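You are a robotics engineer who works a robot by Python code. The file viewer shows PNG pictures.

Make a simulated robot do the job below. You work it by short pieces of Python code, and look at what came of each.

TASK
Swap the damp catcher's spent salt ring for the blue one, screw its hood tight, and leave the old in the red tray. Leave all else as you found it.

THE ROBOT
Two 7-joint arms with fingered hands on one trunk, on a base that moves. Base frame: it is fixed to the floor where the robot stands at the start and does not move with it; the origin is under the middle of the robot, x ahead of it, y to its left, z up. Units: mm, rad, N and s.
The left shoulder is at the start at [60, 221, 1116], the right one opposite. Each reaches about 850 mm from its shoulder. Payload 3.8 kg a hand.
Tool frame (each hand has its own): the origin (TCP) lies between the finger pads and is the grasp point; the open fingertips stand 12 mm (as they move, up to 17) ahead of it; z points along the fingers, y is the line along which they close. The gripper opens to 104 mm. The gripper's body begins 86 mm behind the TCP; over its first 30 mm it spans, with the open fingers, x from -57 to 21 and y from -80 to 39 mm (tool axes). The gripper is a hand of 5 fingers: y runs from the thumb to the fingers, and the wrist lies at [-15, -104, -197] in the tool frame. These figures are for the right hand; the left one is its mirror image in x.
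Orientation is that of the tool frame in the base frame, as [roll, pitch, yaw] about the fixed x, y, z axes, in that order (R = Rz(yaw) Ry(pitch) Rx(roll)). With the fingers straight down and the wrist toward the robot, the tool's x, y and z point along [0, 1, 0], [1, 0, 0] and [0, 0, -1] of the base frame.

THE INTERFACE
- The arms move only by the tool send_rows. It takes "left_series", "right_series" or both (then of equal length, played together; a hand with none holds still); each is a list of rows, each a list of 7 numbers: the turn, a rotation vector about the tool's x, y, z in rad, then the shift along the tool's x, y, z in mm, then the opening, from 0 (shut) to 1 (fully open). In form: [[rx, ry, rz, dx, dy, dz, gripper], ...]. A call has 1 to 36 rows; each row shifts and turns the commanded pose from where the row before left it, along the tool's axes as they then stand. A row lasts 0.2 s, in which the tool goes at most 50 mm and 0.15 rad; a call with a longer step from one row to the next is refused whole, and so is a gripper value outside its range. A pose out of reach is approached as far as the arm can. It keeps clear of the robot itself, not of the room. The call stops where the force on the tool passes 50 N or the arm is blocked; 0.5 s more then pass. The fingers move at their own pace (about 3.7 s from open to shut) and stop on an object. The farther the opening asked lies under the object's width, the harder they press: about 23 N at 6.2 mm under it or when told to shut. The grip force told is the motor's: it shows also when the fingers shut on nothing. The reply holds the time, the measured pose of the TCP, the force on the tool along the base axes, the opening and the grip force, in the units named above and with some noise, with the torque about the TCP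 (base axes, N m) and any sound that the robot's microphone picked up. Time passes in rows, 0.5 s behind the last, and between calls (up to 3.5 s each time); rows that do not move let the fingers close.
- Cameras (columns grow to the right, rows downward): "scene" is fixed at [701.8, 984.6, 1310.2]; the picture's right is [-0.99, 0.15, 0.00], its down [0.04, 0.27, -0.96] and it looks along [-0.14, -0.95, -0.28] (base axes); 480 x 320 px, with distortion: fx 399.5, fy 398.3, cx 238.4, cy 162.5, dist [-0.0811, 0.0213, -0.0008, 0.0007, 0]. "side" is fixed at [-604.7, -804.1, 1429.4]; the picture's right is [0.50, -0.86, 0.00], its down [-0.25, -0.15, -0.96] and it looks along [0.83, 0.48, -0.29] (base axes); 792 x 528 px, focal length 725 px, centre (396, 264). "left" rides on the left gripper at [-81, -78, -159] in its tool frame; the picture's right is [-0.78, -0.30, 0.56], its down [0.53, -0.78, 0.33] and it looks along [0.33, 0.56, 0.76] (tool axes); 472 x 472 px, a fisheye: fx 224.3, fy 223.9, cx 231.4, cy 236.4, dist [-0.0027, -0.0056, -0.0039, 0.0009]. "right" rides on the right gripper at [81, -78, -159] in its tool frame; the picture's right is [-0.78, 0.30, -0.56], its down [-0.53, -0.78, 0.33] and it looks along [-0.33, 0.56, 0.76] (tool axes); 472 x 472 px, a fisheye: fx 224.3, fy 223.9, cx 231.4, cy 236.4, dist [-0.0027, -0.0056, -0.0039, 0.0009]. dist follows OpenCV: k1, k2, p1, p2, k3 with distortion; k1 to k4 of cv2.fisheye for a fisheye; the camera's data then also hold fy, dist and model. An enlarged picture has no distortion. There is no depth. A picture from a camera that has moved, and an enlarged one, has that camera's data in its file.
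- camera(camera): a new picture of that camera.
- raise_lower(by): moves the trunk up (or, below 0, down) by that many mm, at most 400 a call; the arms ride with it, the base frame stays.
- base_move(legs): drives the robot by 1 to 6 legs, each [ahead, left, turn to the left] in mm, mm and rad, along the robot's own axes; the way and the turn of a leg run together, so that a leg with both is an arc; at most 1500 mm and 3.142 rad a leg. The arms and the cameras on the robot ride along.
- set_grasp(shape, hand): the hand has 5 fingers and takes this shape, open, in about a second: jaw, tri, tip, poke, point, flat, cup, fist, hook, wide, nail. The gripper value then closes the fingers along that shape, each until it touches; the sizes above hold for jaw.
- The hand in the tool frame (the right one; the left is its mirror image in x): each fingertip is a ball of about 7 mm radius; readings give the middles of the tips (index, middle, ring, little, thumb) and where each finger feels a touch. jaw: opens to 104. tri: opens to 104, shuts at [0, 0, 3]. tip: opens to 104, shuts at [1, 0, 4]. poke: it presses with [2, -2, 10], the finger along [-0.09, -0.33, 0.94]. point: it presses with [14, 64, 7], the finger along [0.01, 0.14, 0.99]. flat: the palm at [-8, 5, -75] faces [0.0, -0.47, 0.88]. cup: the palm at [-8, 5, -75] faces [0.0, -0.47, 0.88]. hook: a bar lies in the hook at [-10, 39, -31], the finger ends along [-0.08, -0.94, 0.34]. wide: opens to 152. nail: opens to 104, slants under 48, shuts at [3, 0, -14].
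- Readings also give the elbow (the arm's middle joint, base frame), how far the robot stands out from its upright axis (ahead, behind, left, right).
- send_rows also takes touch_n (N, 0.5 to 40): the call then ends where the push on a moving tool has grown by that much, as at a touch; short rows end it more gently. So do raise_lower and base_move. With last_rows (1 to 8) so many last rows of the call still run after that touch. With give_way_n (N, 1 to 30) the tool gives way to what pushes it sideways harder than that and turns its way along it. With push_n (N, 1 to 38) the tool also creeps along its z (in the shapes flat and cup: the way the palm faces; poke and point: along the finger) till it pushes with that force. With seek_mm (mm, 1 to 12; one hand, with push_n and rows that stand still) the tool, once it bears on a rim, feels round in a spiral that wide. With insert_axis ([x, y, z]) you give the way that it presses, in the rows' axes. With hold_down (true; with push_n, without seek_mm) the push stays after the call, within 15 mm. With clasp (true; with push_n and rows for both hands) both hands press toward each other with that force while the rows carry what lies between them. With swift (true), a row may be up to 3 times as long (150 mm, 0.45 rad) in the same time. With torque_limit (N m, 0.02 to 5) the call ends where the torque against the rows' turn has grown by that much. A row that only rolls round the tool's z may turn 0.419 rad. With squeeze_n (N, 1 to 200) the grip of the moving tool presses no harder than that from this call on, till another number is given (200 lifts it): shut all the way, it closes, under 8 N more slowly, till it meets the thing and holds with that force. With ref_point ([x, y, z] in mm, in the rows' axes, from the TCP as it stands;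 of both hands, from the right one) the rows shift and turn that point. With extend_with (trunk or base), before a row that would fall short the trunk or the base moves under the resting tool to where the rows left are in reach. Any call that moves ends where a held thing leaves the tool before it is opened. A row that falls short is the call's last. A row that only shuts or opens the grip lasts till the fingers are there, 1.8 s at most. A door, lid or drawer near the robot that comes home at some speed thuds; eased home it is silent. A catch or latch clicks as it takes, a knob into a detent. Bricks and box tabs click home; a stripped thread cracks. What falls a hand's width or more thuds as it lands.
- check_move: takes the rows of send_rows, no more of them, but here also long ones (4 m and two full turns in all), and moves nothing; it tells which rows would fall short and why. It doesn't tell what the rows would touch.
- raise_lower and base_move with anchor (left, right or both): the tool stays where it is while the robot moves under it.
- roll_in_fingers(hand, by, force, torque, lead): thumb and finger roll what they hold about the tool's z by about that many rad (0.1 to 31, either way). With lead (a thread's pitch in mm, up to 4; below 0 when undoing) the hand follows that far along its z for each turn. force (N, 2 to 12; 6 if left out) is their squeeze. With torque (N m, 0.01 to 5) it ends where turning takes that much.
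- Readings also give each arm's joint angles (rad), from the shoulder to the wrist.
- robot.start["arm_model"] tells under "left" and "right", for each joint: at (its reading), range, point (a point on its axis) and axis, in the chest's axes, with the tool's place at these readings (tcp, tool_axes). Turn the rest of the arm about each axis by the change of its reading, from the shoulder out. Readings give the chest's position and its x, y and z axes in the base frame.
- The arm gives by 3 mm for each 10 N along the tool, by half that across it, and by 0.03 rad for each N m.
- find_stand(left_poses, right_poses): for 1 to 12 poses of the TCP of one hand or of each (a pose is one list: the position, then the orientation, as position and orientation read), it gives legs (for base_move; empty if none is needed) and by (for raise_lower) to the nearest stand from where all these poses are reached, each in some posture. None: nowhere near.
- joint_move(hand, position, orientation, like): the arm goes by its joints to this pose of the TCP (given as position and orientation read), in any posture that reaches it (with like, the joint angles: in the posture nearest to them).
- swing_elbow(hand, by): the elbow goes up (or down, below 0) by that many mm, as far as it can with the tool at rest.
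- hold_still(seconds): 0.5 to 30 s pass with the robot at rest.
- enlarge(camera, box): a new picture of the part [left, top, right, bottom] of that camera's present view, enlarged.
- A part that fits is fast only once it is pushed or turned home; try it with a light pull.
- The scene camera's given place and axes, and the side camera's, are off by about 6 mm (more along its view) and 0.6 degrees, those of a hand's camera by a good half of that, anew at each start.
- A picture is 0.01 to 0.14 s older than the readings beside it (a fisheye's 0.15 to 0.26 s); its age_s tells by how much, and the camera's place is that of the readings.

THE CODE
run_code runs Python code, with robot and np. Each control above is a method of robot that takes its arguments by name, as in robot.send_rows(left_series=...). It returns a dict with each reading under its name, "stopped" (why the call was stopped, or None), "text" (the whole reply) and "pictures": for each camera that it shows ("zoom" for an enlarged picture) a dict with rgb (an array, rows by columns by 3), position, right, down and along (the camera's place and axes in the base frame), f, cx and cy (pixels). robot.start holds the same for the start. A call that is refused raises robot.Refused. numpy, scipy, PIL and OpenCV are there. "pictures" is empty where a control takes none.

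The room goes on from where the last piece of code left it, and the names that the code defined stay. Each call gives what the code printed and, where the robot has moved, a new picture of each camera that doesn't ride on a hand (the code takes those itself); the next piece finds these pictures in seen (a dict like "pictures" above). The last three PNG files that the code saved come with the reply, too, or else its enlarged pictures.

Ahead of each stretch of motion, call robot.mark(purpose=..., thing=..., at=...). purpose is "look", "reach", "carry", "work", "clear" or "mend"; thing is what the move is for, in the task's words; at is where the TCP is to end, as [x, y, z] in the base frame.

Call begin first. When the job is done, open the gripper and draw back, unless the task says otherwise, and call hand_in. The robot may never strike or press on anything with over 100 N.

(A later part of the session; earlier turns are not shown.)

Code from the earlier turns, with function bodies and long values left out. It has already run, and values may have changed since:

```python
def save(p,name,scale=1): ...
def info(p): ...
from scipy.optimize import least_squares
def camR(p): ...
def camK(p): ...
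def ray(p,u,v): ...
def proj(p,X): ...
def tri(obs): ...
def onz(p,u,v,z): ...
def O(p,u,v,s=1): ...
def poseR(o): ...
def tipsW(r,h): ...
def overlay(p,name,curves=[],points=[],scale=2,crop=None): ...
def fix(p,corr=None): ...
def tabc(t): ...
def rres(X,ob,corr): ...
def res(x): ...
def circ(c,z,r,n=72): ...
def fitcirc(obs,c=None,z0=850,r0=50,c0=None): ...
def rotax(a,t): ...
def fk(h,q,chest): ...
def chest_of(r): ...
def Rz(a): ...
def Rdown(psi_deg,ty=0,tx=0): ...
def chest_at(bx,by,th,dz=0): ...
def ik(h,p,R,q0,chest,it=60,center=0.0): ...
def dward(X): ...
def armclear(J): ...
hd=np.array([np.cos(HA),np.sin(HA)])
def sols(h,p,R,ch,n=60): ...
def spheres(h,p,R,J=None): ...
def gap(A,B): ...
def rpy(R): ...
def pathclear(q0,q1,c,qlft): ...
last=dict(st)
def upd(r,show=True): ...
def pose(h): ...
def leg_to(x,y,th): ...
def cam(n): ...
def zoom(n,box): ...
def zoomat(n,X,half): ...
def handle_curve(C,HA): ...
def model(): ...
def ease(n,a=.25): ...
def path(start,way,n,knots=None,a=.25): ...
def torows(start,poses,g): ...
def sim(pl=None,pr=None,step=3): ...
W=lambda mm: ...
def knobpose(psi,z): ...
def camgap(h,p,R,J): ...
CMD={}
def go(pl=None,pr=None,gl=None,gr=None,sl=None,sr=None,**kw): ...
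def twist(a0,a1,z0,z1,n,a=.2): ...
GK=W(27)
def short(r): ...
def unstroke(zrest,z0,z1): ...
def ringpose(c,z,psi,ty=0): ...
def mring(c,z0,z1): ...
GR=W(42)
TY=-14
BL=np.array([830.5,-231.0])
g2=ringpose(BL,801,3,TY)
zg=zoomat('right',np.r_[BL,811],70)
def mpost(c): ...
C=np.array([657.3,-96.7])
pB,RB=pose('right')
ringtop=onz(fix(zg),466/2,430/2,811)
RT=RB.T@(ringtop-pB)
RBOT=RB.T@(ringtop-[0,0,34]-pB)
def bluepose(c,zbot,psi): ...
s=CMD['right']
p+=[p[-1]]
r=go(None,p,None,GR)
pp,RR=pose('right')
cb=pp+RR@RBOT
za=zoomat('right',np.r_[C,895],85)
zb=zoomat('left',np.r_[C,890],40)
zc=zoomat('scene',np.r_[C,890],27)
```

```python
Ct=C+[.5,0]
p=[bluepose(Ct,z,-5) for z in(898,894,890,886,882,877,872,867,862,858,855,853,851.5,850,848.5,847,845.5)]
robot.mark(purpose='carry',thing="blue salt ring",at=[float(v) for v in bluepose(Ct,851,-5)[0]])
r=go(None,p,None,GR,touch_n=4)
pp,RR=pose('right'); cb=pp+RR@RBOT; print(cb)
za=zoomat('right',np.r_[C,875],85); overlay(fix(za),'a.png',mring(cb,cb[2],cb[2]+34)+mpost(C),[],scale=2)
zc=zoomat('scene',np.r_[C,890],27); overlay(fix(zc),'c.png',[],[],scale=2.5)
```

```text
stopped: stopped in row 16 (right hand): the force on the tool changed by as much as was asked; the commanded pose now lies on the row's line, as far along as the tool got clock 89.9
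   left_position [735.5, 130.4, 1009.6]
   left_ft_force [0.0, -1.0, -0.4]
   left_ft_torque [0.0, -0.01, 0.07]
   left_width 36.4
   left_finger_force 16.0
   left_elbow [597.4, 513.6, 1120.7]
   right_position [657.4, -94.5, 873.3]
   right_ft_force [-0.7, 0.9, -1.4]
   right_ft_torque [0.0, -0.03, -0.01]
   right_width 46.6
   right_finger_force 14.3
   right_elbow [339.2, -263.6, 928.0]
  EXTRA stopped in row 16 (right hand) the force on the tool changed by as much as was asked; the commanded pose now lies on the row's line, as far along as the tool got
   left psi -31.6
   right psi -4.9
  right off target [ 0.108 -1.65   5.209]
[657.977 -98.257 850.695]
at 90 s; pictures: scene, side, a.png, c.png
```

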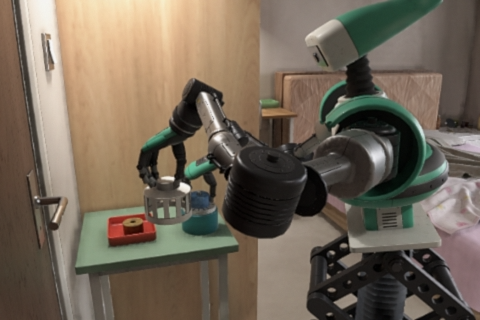

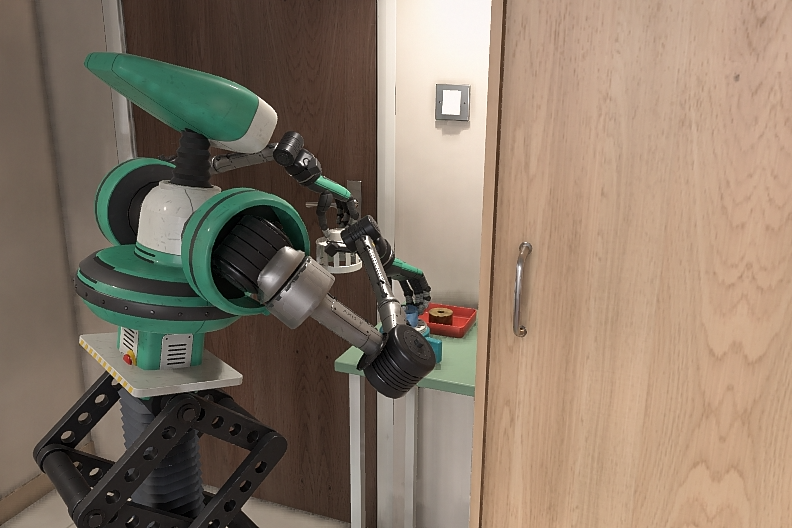

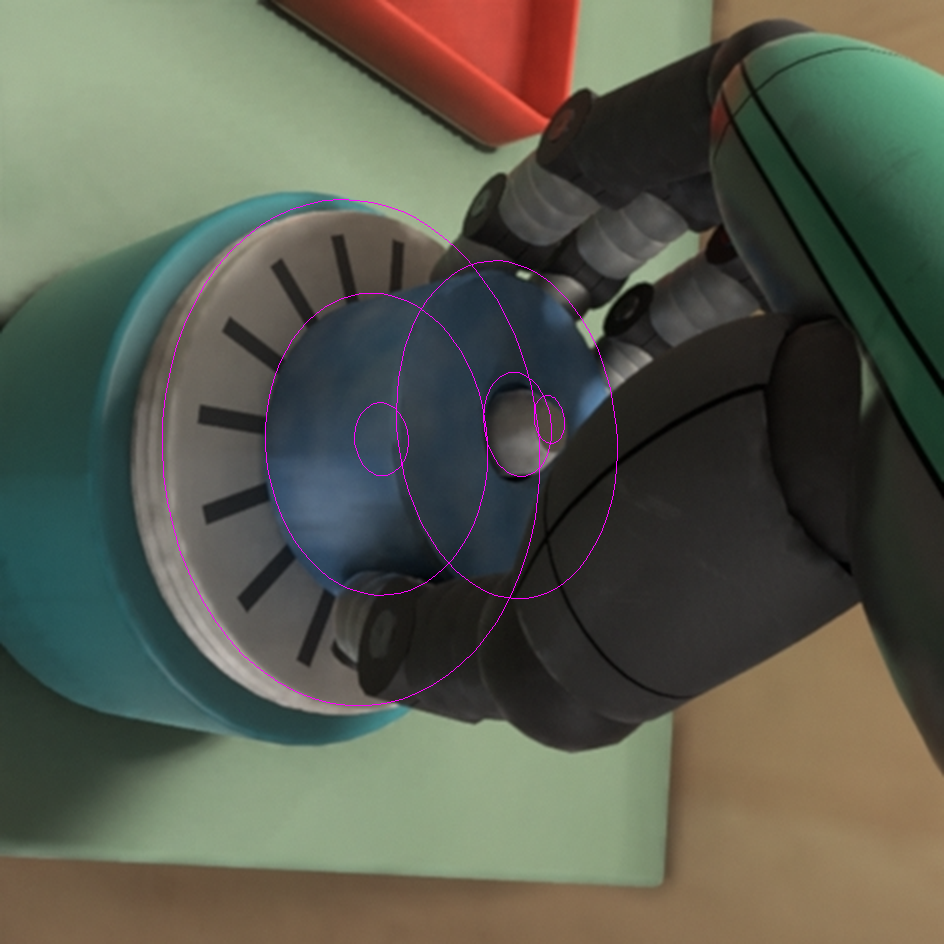

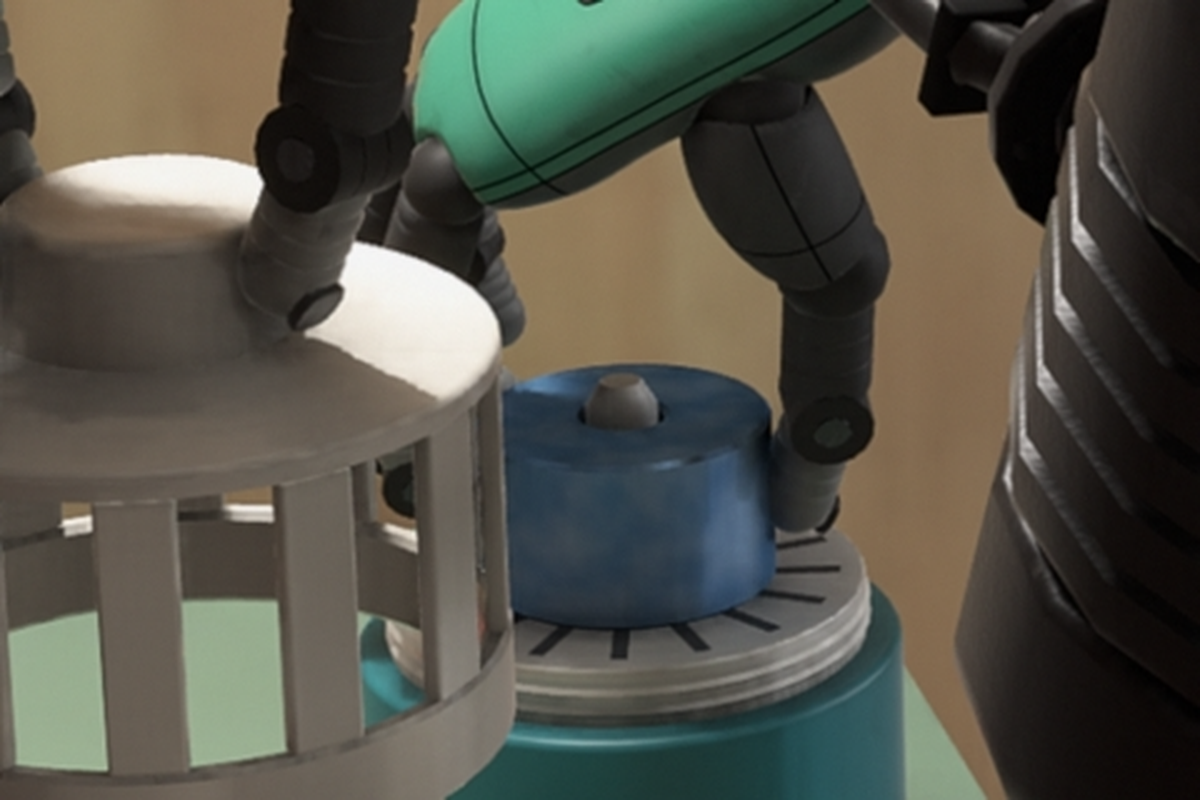

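```python
CMD['right']=(pose('right')[0],Rdown(-5,ty=TY)); s=CMD['right']
robot.mark(purpose='clear',thing="blue salt ring",at=[float(v) for v in s[0]])
r=go(None,[s],None,W(68))
C=np.array([656.5,-96.3]); HA=np.radians(-97.5)
RH=Rdown(-8,ty=22); pH=np.array([647.6,-169.,817.5])
CMD['right']=(pose('right')[0],s[1]); s=CMD['right']
pr=path(s,[(s[0]+[0,-1,32],s[1]),(np.array([651,-150,903.]),Rdown(-7,ty=8)),(pH-RH[:,2]*35,RH)],15)
CMD['left']=(pose('left')[0],Rdown(-32))
pl=[CMD['left']]*4+path(CMD['left'],[(np.array([660,-85,998.]),Rdown(-11))],11)
sim(pl,pr,step=2)
print([gap(np.array([[*(a[0]+[0,0,-50]),62]]),spheres('right',*b))[0] for a,b in zip(pl,pr)])
```

```text
stopped: None clock 91.4
   left_position [735.4, 130.4, 1009.7]
   left_ft_force [-0.6, 0.0, 0.3]
   left_mean force [0.04, -0.13, -0.6]
   left_ft_torque [-0.01, -0.02, 0.03]
   left_width 35.8
   left_finger_force 16.3
   left_elbow [597.4, 513.6, 1120.7]
   right_position [657.0, -94.5, 872.8]
   right_ft_force [0.7, -0.5, 0.9]
   right_mean force [0.14, -0.09, 0.25]
   right_ft_torque [-0.03, -0.01, -0.02]
   right_width 68.9
   right_finger_force 0.1
   right_elbow [339.2, -263.6, 928.0]
   left psi -31.8
   right psi -4.9
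  right off target [-0.4  0.  -0.5]
0 0 0 gap (121, (5, 0)) ward 52 [ 597.  511. 1121.] [ 345. -262.  929.] [ 1.72  1.1  -1.25  2.2   1.24 -1.41  0.9 ] [ 0.9   0.51 -0.87  2.14  0.34 -1.77  0.63]
2 0 0 gap (104, (5, 5)) ward 47 [ 597.  511. 1121.] [ 355. -261.  936.] [ 1.72  1.1  -1.25  2.2   1.24 -1.41  0.9 ] [ 0.94  0.49 -0.84  2.15  0.38 -1.83  0.62]
4 0 0 gap (96, (5, 5)) ward 48 [ 600.  507. 1121.] [ 346. -266.  933.] [ 1.72  1.08 -1.25  2.2   1.23 -1.43  0.92] [ 0.91  0.52 -0.76  2.16  0.45 -1.79  0.63]
6 0 0 gap (80, (5, 5)) ward 59 [ 624.  469. 1123.] [ 318. -279.  928.] [ 1.74  0.93 -1.28  2.18  1.16 -1.51  1.09] [ 0.82  0.59 -0.62  2.17  0.57 -1.69  0.62]
8 0 0 gap (59, (5, 5)) ward 77 [ 646.  409. 1128.] [ 290. -289.  925.] [ 1.77  0.71 -1.33  2.11  1.09 -1.62  1.29] [ 0.72  0.66 -0.47  2.16  0.71 -1.58  0.59]
10 0 0 gap (52, (5, 5)) ward 80 [ 655.  346. 1134.] [ 261. -291.  918.] [ 1.79  0.49 -1.37  1.99  1.05 -1.71  1.45] [ 0.61  0.7  -0.34  2.12  0.83 -1.46  0.55]
12 0 0 gap (65, (7, 5)) ward 52 [ 651.  285. 1139.] [ 233. -288.  909.] [ 1.81  0.28 -1.4   1.84  1.02 -1.78  1.57] [ 0.48  0.72 -0.26  2.07  0.92 -1.32  0.48]
14 0 0 gap (54, (8, 5)) ward 42 [ 646.  263. 1141.] [ 225. -285.  906.] [ 1.82  0.21 -1.41  1.77  1.02 -1.8   1.61] [ 0.44  0.72 -0.24  2.04  0.95 -1.28  0.45]
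[100, 103, 109, 114, 122, 125, 124, 121, 114, 100, 88, 73, 59, 51, 48]
at 91 s; pictures: scene, side
```

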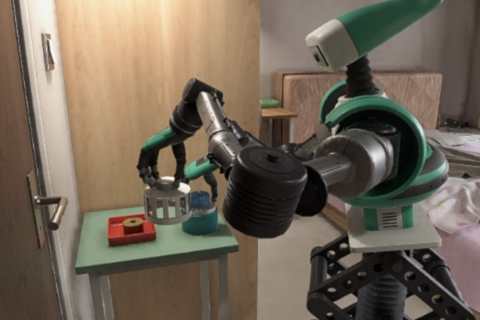

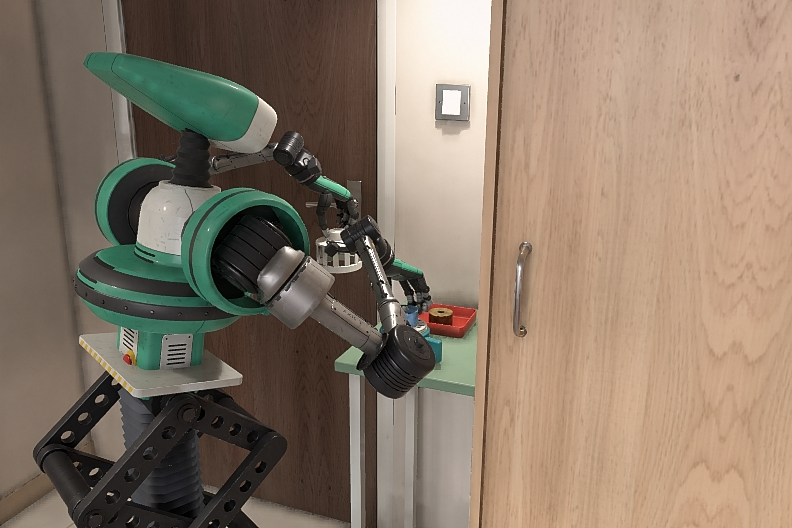

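```python
robot.mark(purpose='carry',thing="hood",at=[657,-98,933])
r=go(pl,pr,GK,[W(68)]*8+[W(34)]*7,squeeze_n=200)
za=zoomat('right',np.r_[C+50*hd,840],110); overlay(fix(za),'a.png',mpost(C)+[handle_curve(C,HA)],list(tipsW(last,'right')),scale=2)
zd=zoomat('side',np.r_[C,900],70); save(zd,'b.png',1.5)
zc=zoomat('scene',np.r_[C,890],42); save(zc,'c.png',2.5)
```

```text
stopped: None clock 95.0
   left_position [661.2, -85.0, 997.9]
   left_ft_force [-0.2, 0.5, -0.1]
   left_ft_torque [0.01, -0.01, -0.02]
   left_width 35.9
   left_finger_force 16.7
   left_elbow [646.2, 264.1, 1144.1]
   right_position [645.5, -180.9, 850.2]
   right_ft_force [-0.1, 0.1, 0.4]
   right_ft_torque [0.03, -0.01, 0.01]
   right_width 34.1
   right_finger_force 0.1
   right_elbow [226.8, -281.2, 901.5]
   left psi -10.6
   right psi -7.7
  left off target [ 1.2  0.  -0.1]
  right off target [-0.275  1.084  0.249]
at 95 s; pictures: scene, side, a.png, b.png, c.png
```

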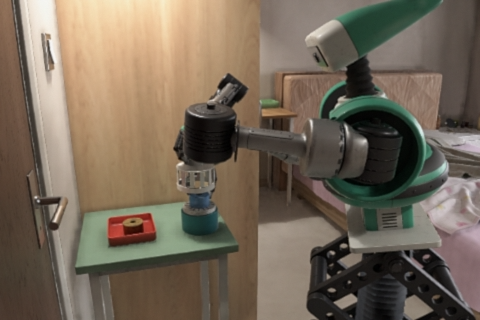

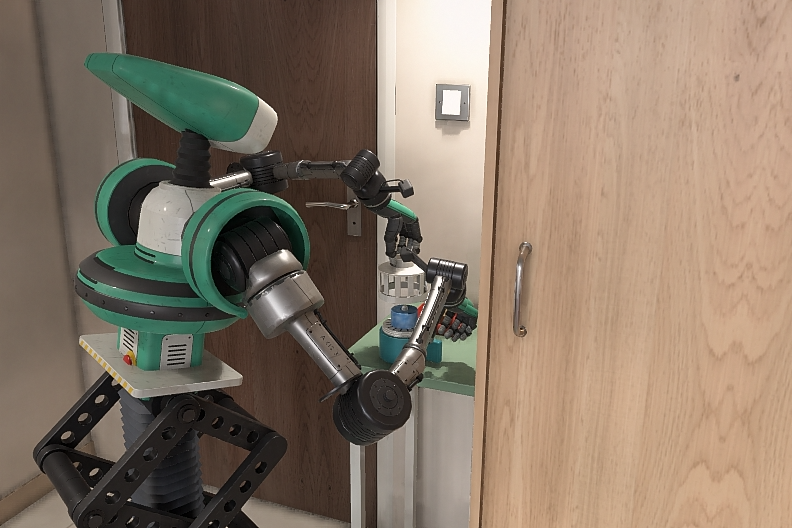

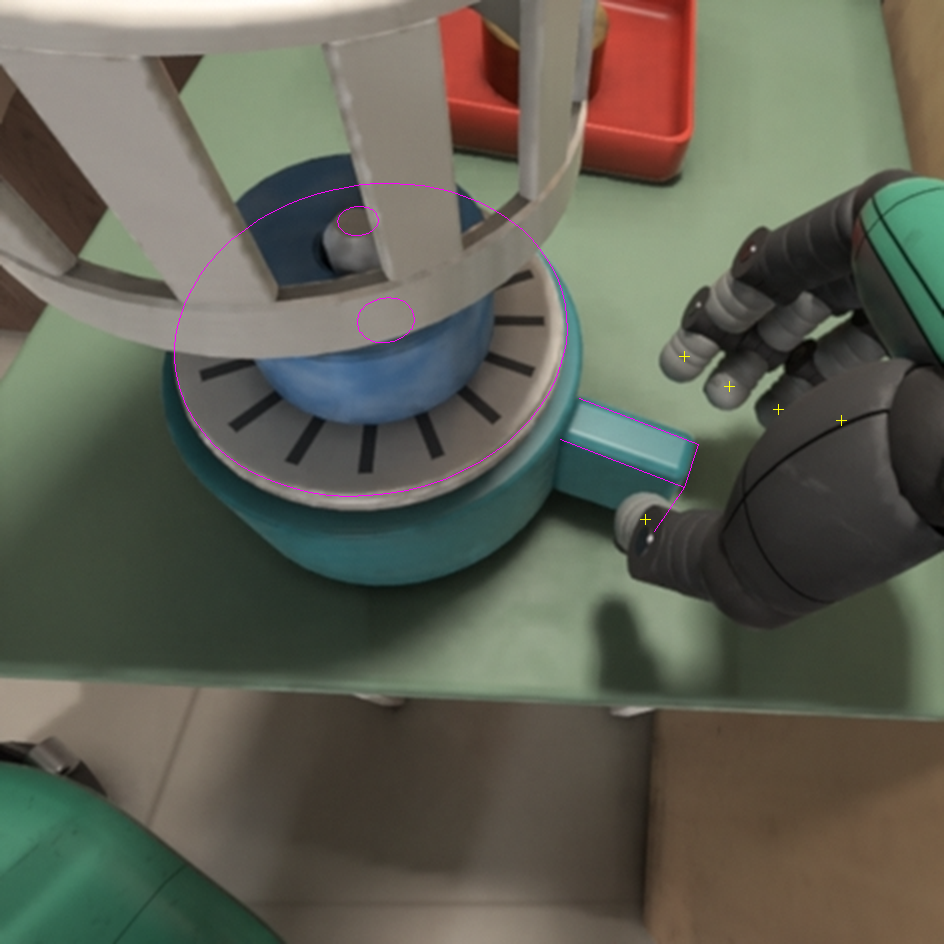

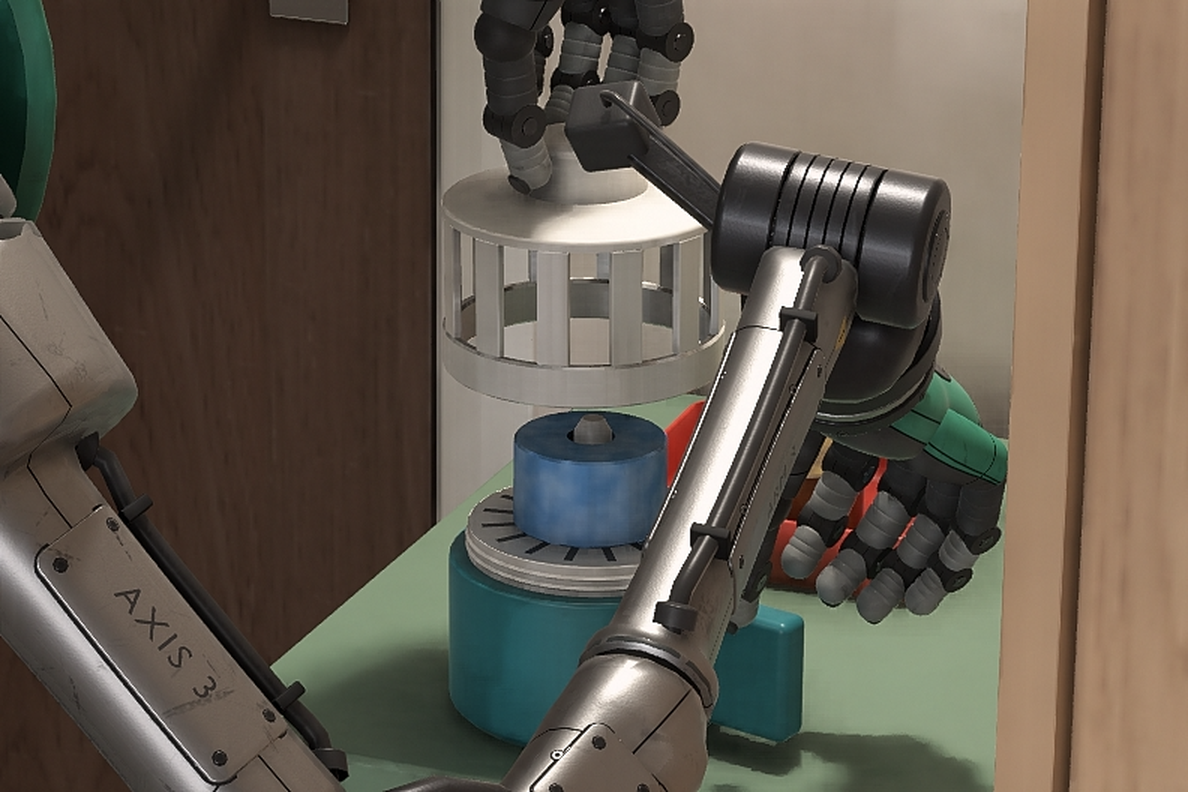

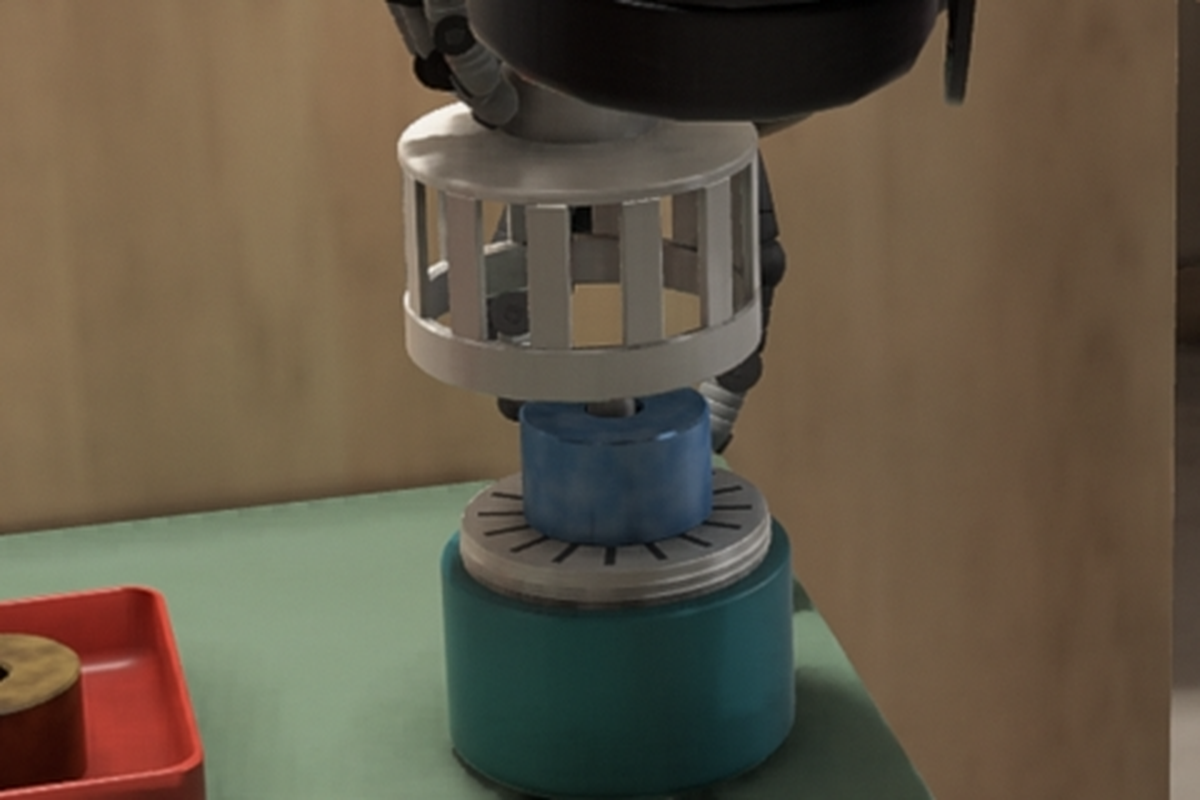

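```python
CMD['right']=(CMD['right'][0]+[-.2,.7,.2],RH); CMD['left']=(CMD['left'][0]+[.7,0,0],CMD['left'][1])
pr=path(CMD['right'],[(pH,RH)],7); pl=path(CMD['left'],[(np.array([655.5,-96,975.]),Rdown(-10)),(np.array([655.,-97.,944.]),Rdown(-10))],7)
pr+=[pr[-1]]*2; pl+=[pl[-1]]*2
robot.mark(purpose='carry',thing="hood",at=[655,-97,933])
r=go(pl,pr,GK,[W(30)]*7+[0,0]); print(r.get('right_touch'))
za=zoomat('right',np.r_[C,860],100); overlay(fix(za),'a.png',[],[],scale=2.5)
zd=zoomat('side',np.r_[C,875],44); save(zd,'b.png',2)
zc=zoomat('scene',np.r_[C,870],27); save(zc,'c.png',3)
```

```text
stopped: None clock 99.2
   left_position [655.2, -98.5, 943.8]
   left_ft_force [-0.1, -0.2, -0.6]
   left_mean force [0.14, 0.13, -0.34]
   left_ft_torque [0.0, 0.01, 0.0]
   left_width 36.1
   left_finger_force 15.8
   left_elbow [641.2, 250.0, 1136.2]
   right_position [647.0, -168.1, 819.2]
   right_ft_force [0.9, -0.9, 0.4]
   right_mean force [0.3, -0.6, 0.21]
   right_ft_torque [-0.03, -0.01, -0.13]
   right_width 8.0
   right_finger_force 23.2
   right_elbow [218.9, -273.4, 893.6]
   left psi -9.6
   right psi -7.8
  left off target [ 0.2 -1.5 -0.2]
  right off target [-0.6  0.9  1.7]
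[[9.9, 7.9, 5.7], [-11.1, 9.0, 3.1], None, None, [1.0, -8.1, 2.7]]
at 99 s; pictures: scene, side, a.png, b.png, c.png
```

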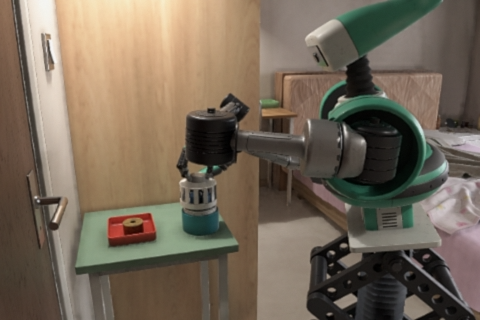

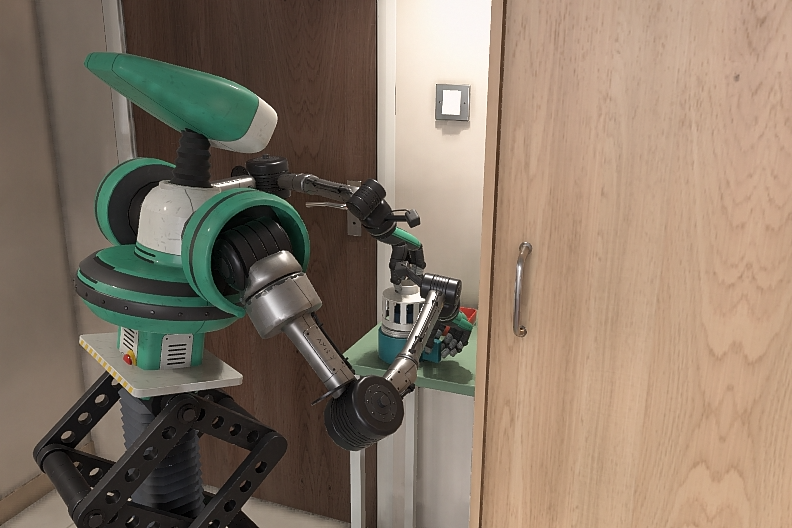

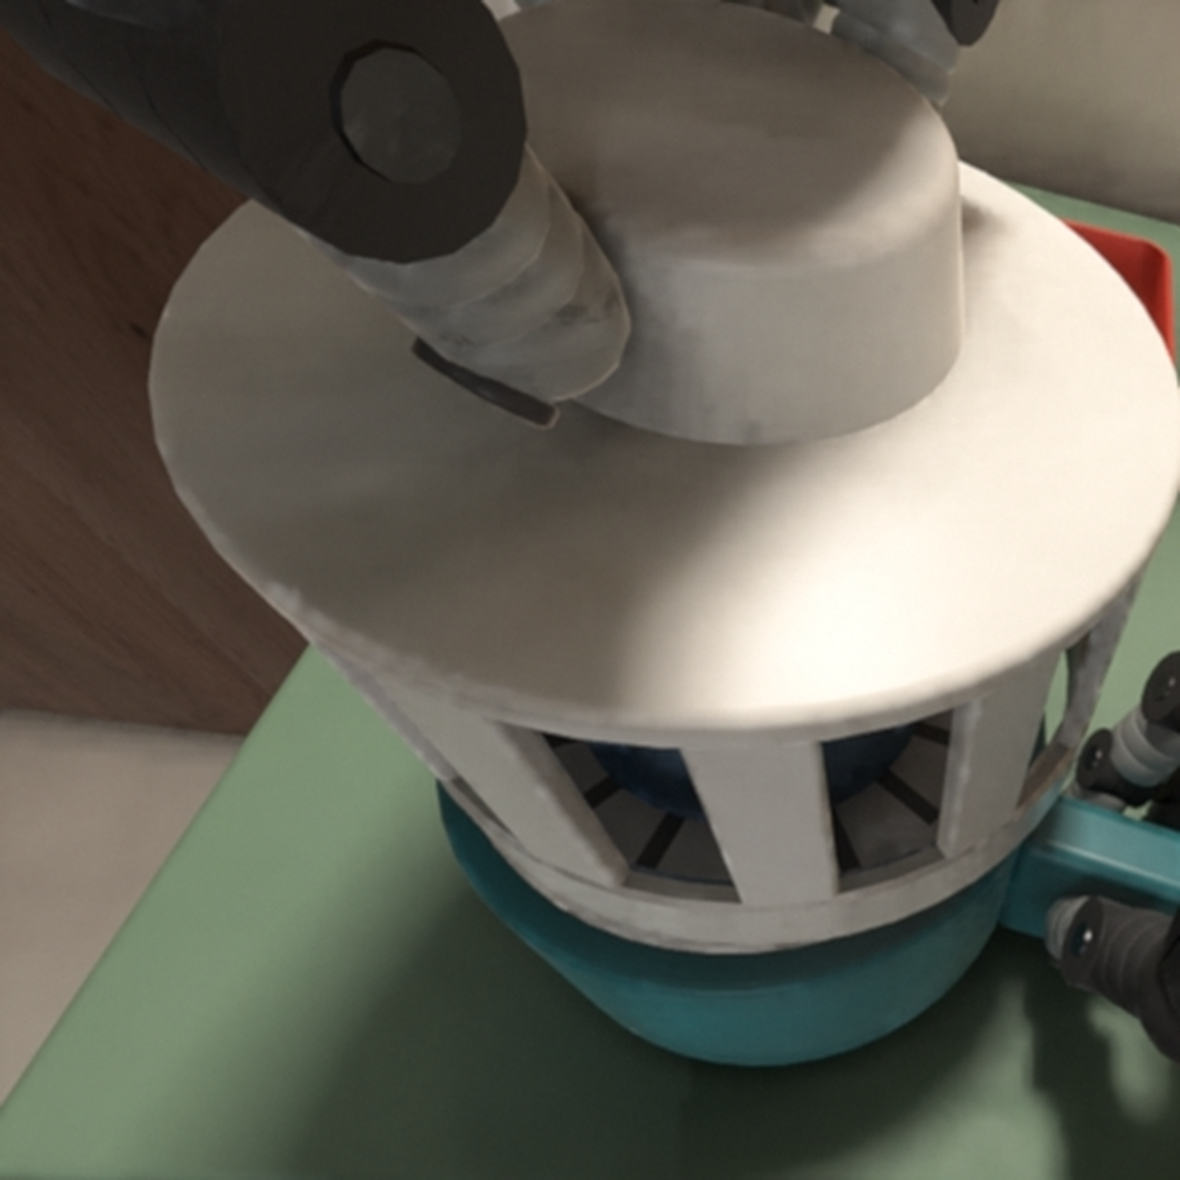

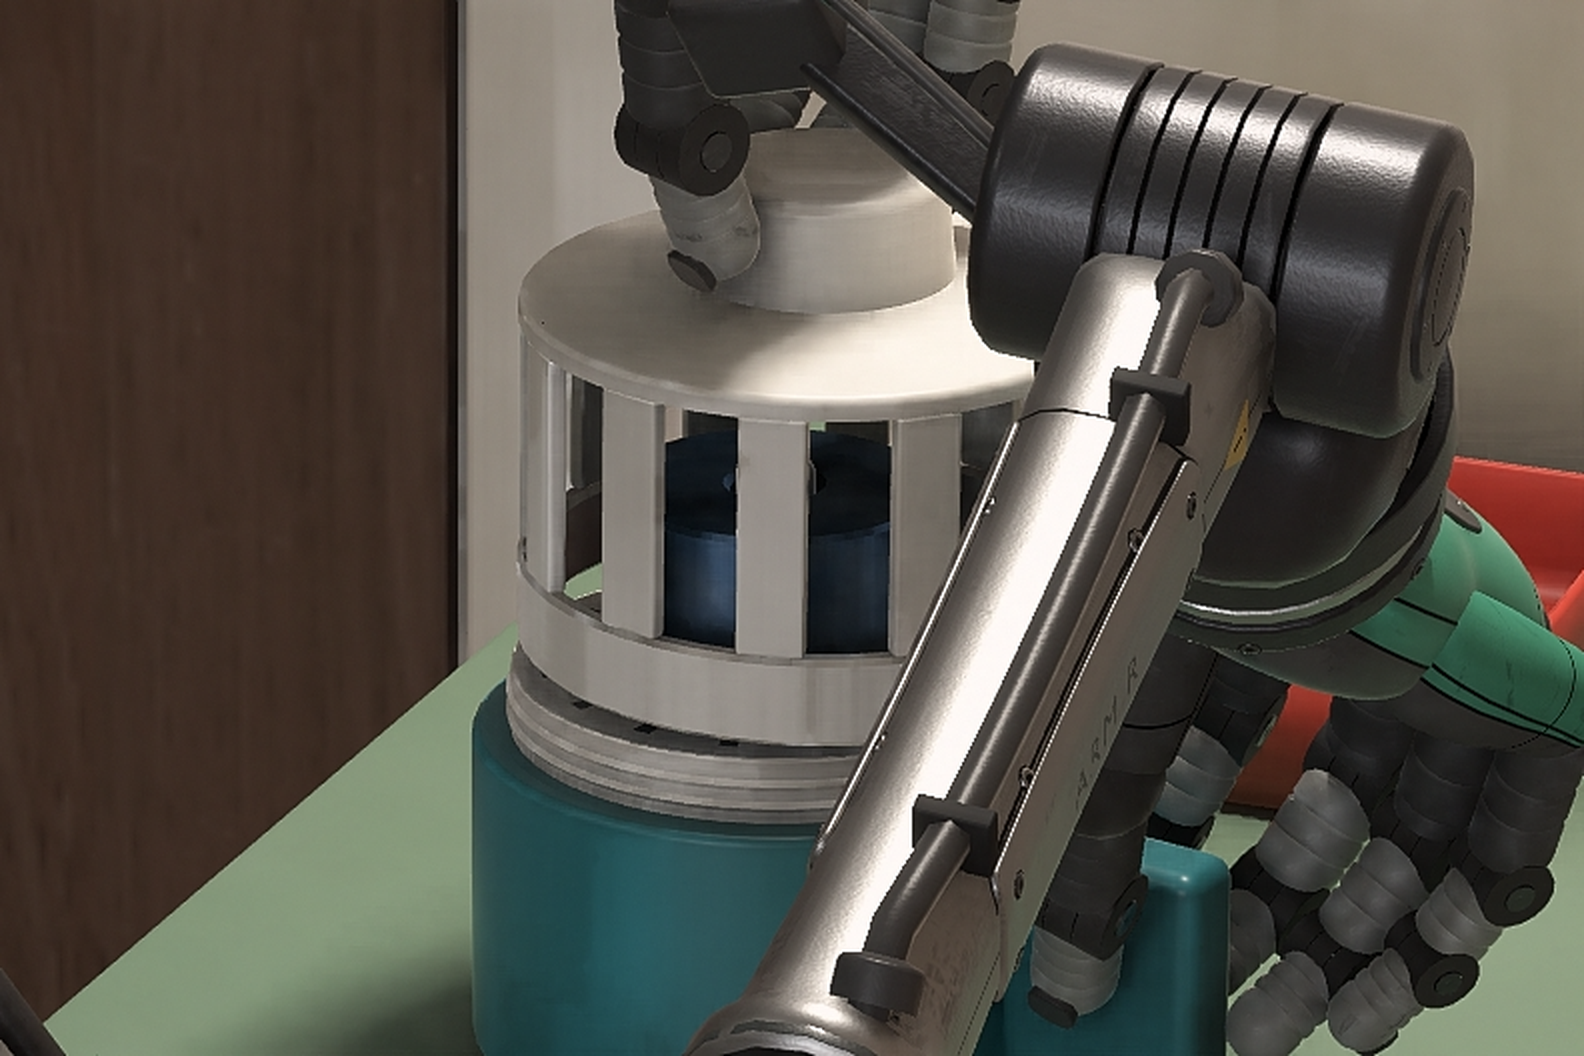

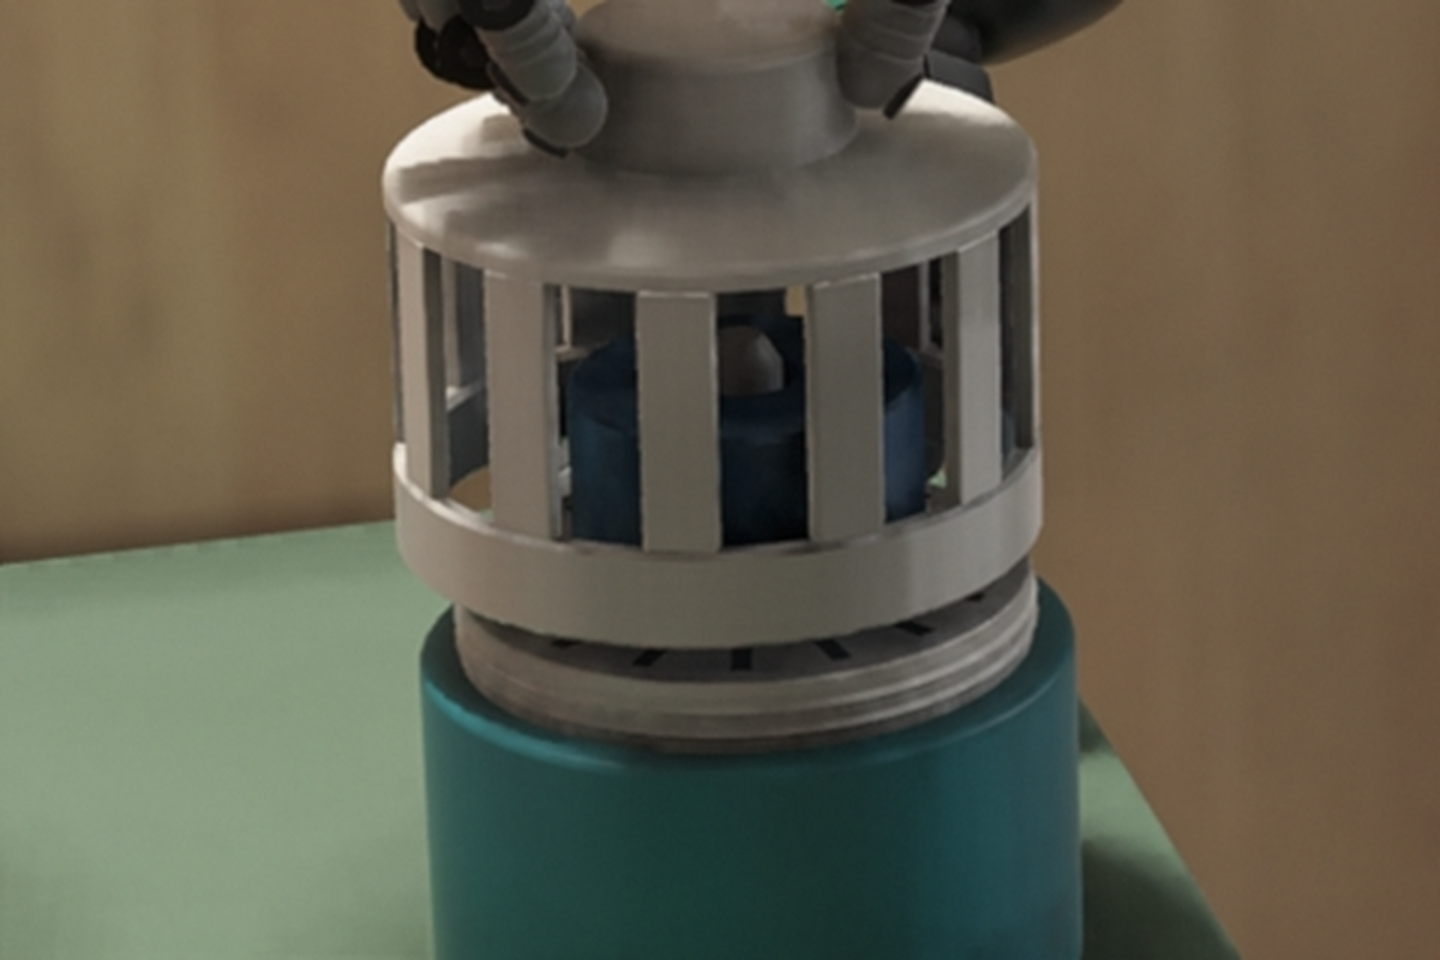

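```python
def axisfit(sil,r,z,tilt=True,rims=[]):
    def f(x):
        c=np.array([x[0],x[1],z]); a=np.array([x[2],x[3],1.]) if tilt else np.array([0,0,1.]); a/=np.linalg.norm(a); out=[]
        for p,u,v in sil:
            o,d=ray(fix(p),u,v); n=np.cross(d,a); n/=np.linalg.norm(n); out.append(abs((o-c)@n)-x[4])
        for i,rim in enumerate(rims):
            for p,u,v in rim:
                o,d=ray(fix(p),u,v); cc=c+a*x[5+i]; X=o+d*((cc-o)@a)/(d@a); out.append((np.linalg.norm(X-cc)-x[4])*.35)
        return np.r_[out,(x[4]-r)*.3,x[2],x[3]]
    s=least_squares(f,[655,-97,0,0,r]+[0]*len(rims)); return s.x,np.round(s.fun,1)
hs=[O(zd,519,300,2),O(zd,517,570,2),O(zd,517,635,2),O(zc,382,185,3),O(zc,394,470,3),O(zc,396,540,3),O(zc,1037,160,3),O(zc,1042,450,3),O(zc,1043,515,3)]
rims=[[O(zd,530,670,2),O(zd,600,712,2),O(zd,700,738,2),O(zd,790,746,2),O(zd,860,746,2)],[O(zc,420,586,3),O(zc,540,634,3),O(zc,700,647,3),O(zc,880,624,3),O(zc,1010,568,3)],
[O(zd,550,360,2),O(zd,660,405,2),O(zd,810,422,2),O(zd,890,420,2),O(zd,1010,402,2)]]
print('hood',axisfit(hs,53.3,858,True,rims))
ts=[O(zd,472,740,2),O(zd,473,1000,2),O(zc,419,670,3),O(zc,434,940,3),O(zc,1075,640,3),O(zc,1082,930,3)]
print('tank',axisfit(ts,54,841,True), axisfit(ts,54,841,False))
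zl_=zoomat('left',np.r_[C,900],90); overlay(fix(zl_),'a.png',[],[],scale=2)
```

```text
hood (array([657.517, -97.705,  -0.031,  -0.094,  52.767,   0.8  ,  -1.681,  21.959]), array([ 1.7, -1.3, -2.1,  1. , -0.3, -0.4, -0.5,  0.5,  0.7,  1.1,  1. ,  0.2, -0.6, -1. , -0.4,  0.4,  0.6, -0.6, -1. ,  7.7, -1.3, -5.2, -3.2,  4. , -0.2,
       -0. , -0.1]))
tank (array([653.247, -94.311,   0.007,   0.007,  53.832]), array([-0. ,  0. ,  0. , -0. ,  0. , -0. , -0.1,  0. ,  0. ])) (array([653.067, -94.525,   0.   ,   0.   ,  53.84 ]), array([ 0.1, -0.1,  0.2, -0.2, -0.1,  0.1, -0. ,  0. ,  0. ]))
at 99 s; pictures: a.png
```

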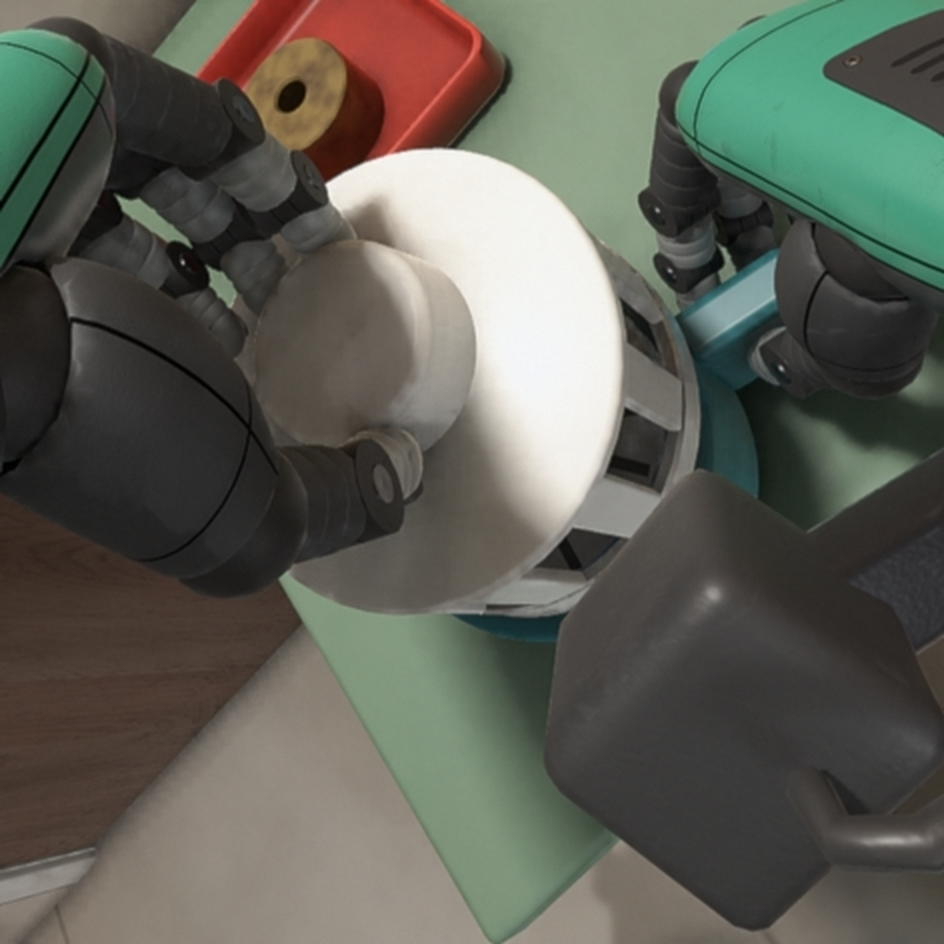

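```python
print('hood',axisfit(hs,53.3,858,True,rims[:2]))
print('hood',axisfit(hs,53.3,858,True))
```

```text
hood (array([ 656.729, -100.572,   -0.003,   -0.005,   52.983,   -1.05 ,    1.383]), array([-0.2,  0. , -0. , -0.2, -0. ,  0.1,  0. ,  0. ,  0. ,  0.3,  0.2,  0.1, -0.1, -0.2,  0.2,  0.1, -0.1, -0.1, -0. , -0.1, -0. , -0. ]))
hood (array([ 656.765, -100.543,   -0.005,   -0.01 ,   52.991]), array([ 0. ,  0. , -0. , -0.1, -0.1,  0.1, -0.1,  0. ,  0. , -0.1, -0. , -0. ]))
at 99 s; pictures: none, as the robot has not moved
```

```python
s=CMD['left']; d=np.array([-3.6,6.1,0])
p=[(s[0]+d*a+[0,0,-z],s[1]) for a,z in[(.4,1),(.8,2.5),(1,4),(1,5.5),(1,7),(1,8.5),(1,10),(1,11),(1,12),(1,13),(1,14),(1,15),(1,16),(1,17)]]
robot.mark(purpose='carry',thing="hood",at=[651.5,-92,932])
r=go(p,None,GK,touch_n=4)
zd=zoomat('side',np.r_[C,875],44); save(zd,'b.png',2)
zc=zoomat('scene',np.r_[C,870],27); save(zc,'c.png',3)
```

```text
stopped: stopped in row 12 (left hand): the force on the tool changed by as much as was asked; the commanded pose now lies on the row's line, as far along as the tool got clock 102.2
   left_position [651.6, -91.2, 931.5]
   left_ft_force [-0.5, -0.3, 1.1]
   left_ft_torque [0.0, 0.03, -0.02]
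   left_width 34.8
   left_finger_force 23.1
   left_elbow [646.4, 259.3, 1130.2]
   right_position [647.1, -168.8, 818.4]
   right_ft_force [1.6, 0.2, 0.4]
   right_ft_torque [0.02, -0.05, 0.05]
   right_width 7.8
   right_finger_force 22.9
   right_elbow [218.9, -273.4, 893.6]
  EXTRA stopped in row 12 (left hand) the force on the tool changed by as much as was asked; the commanded pose now lies on the row's line, as far along as the tool got
   left psi -9.7
   right psi -7.6
  left off target [ 0.2 -0.3  4.5]
at 102 s; pictures: scene, side, b.png, c.png
```

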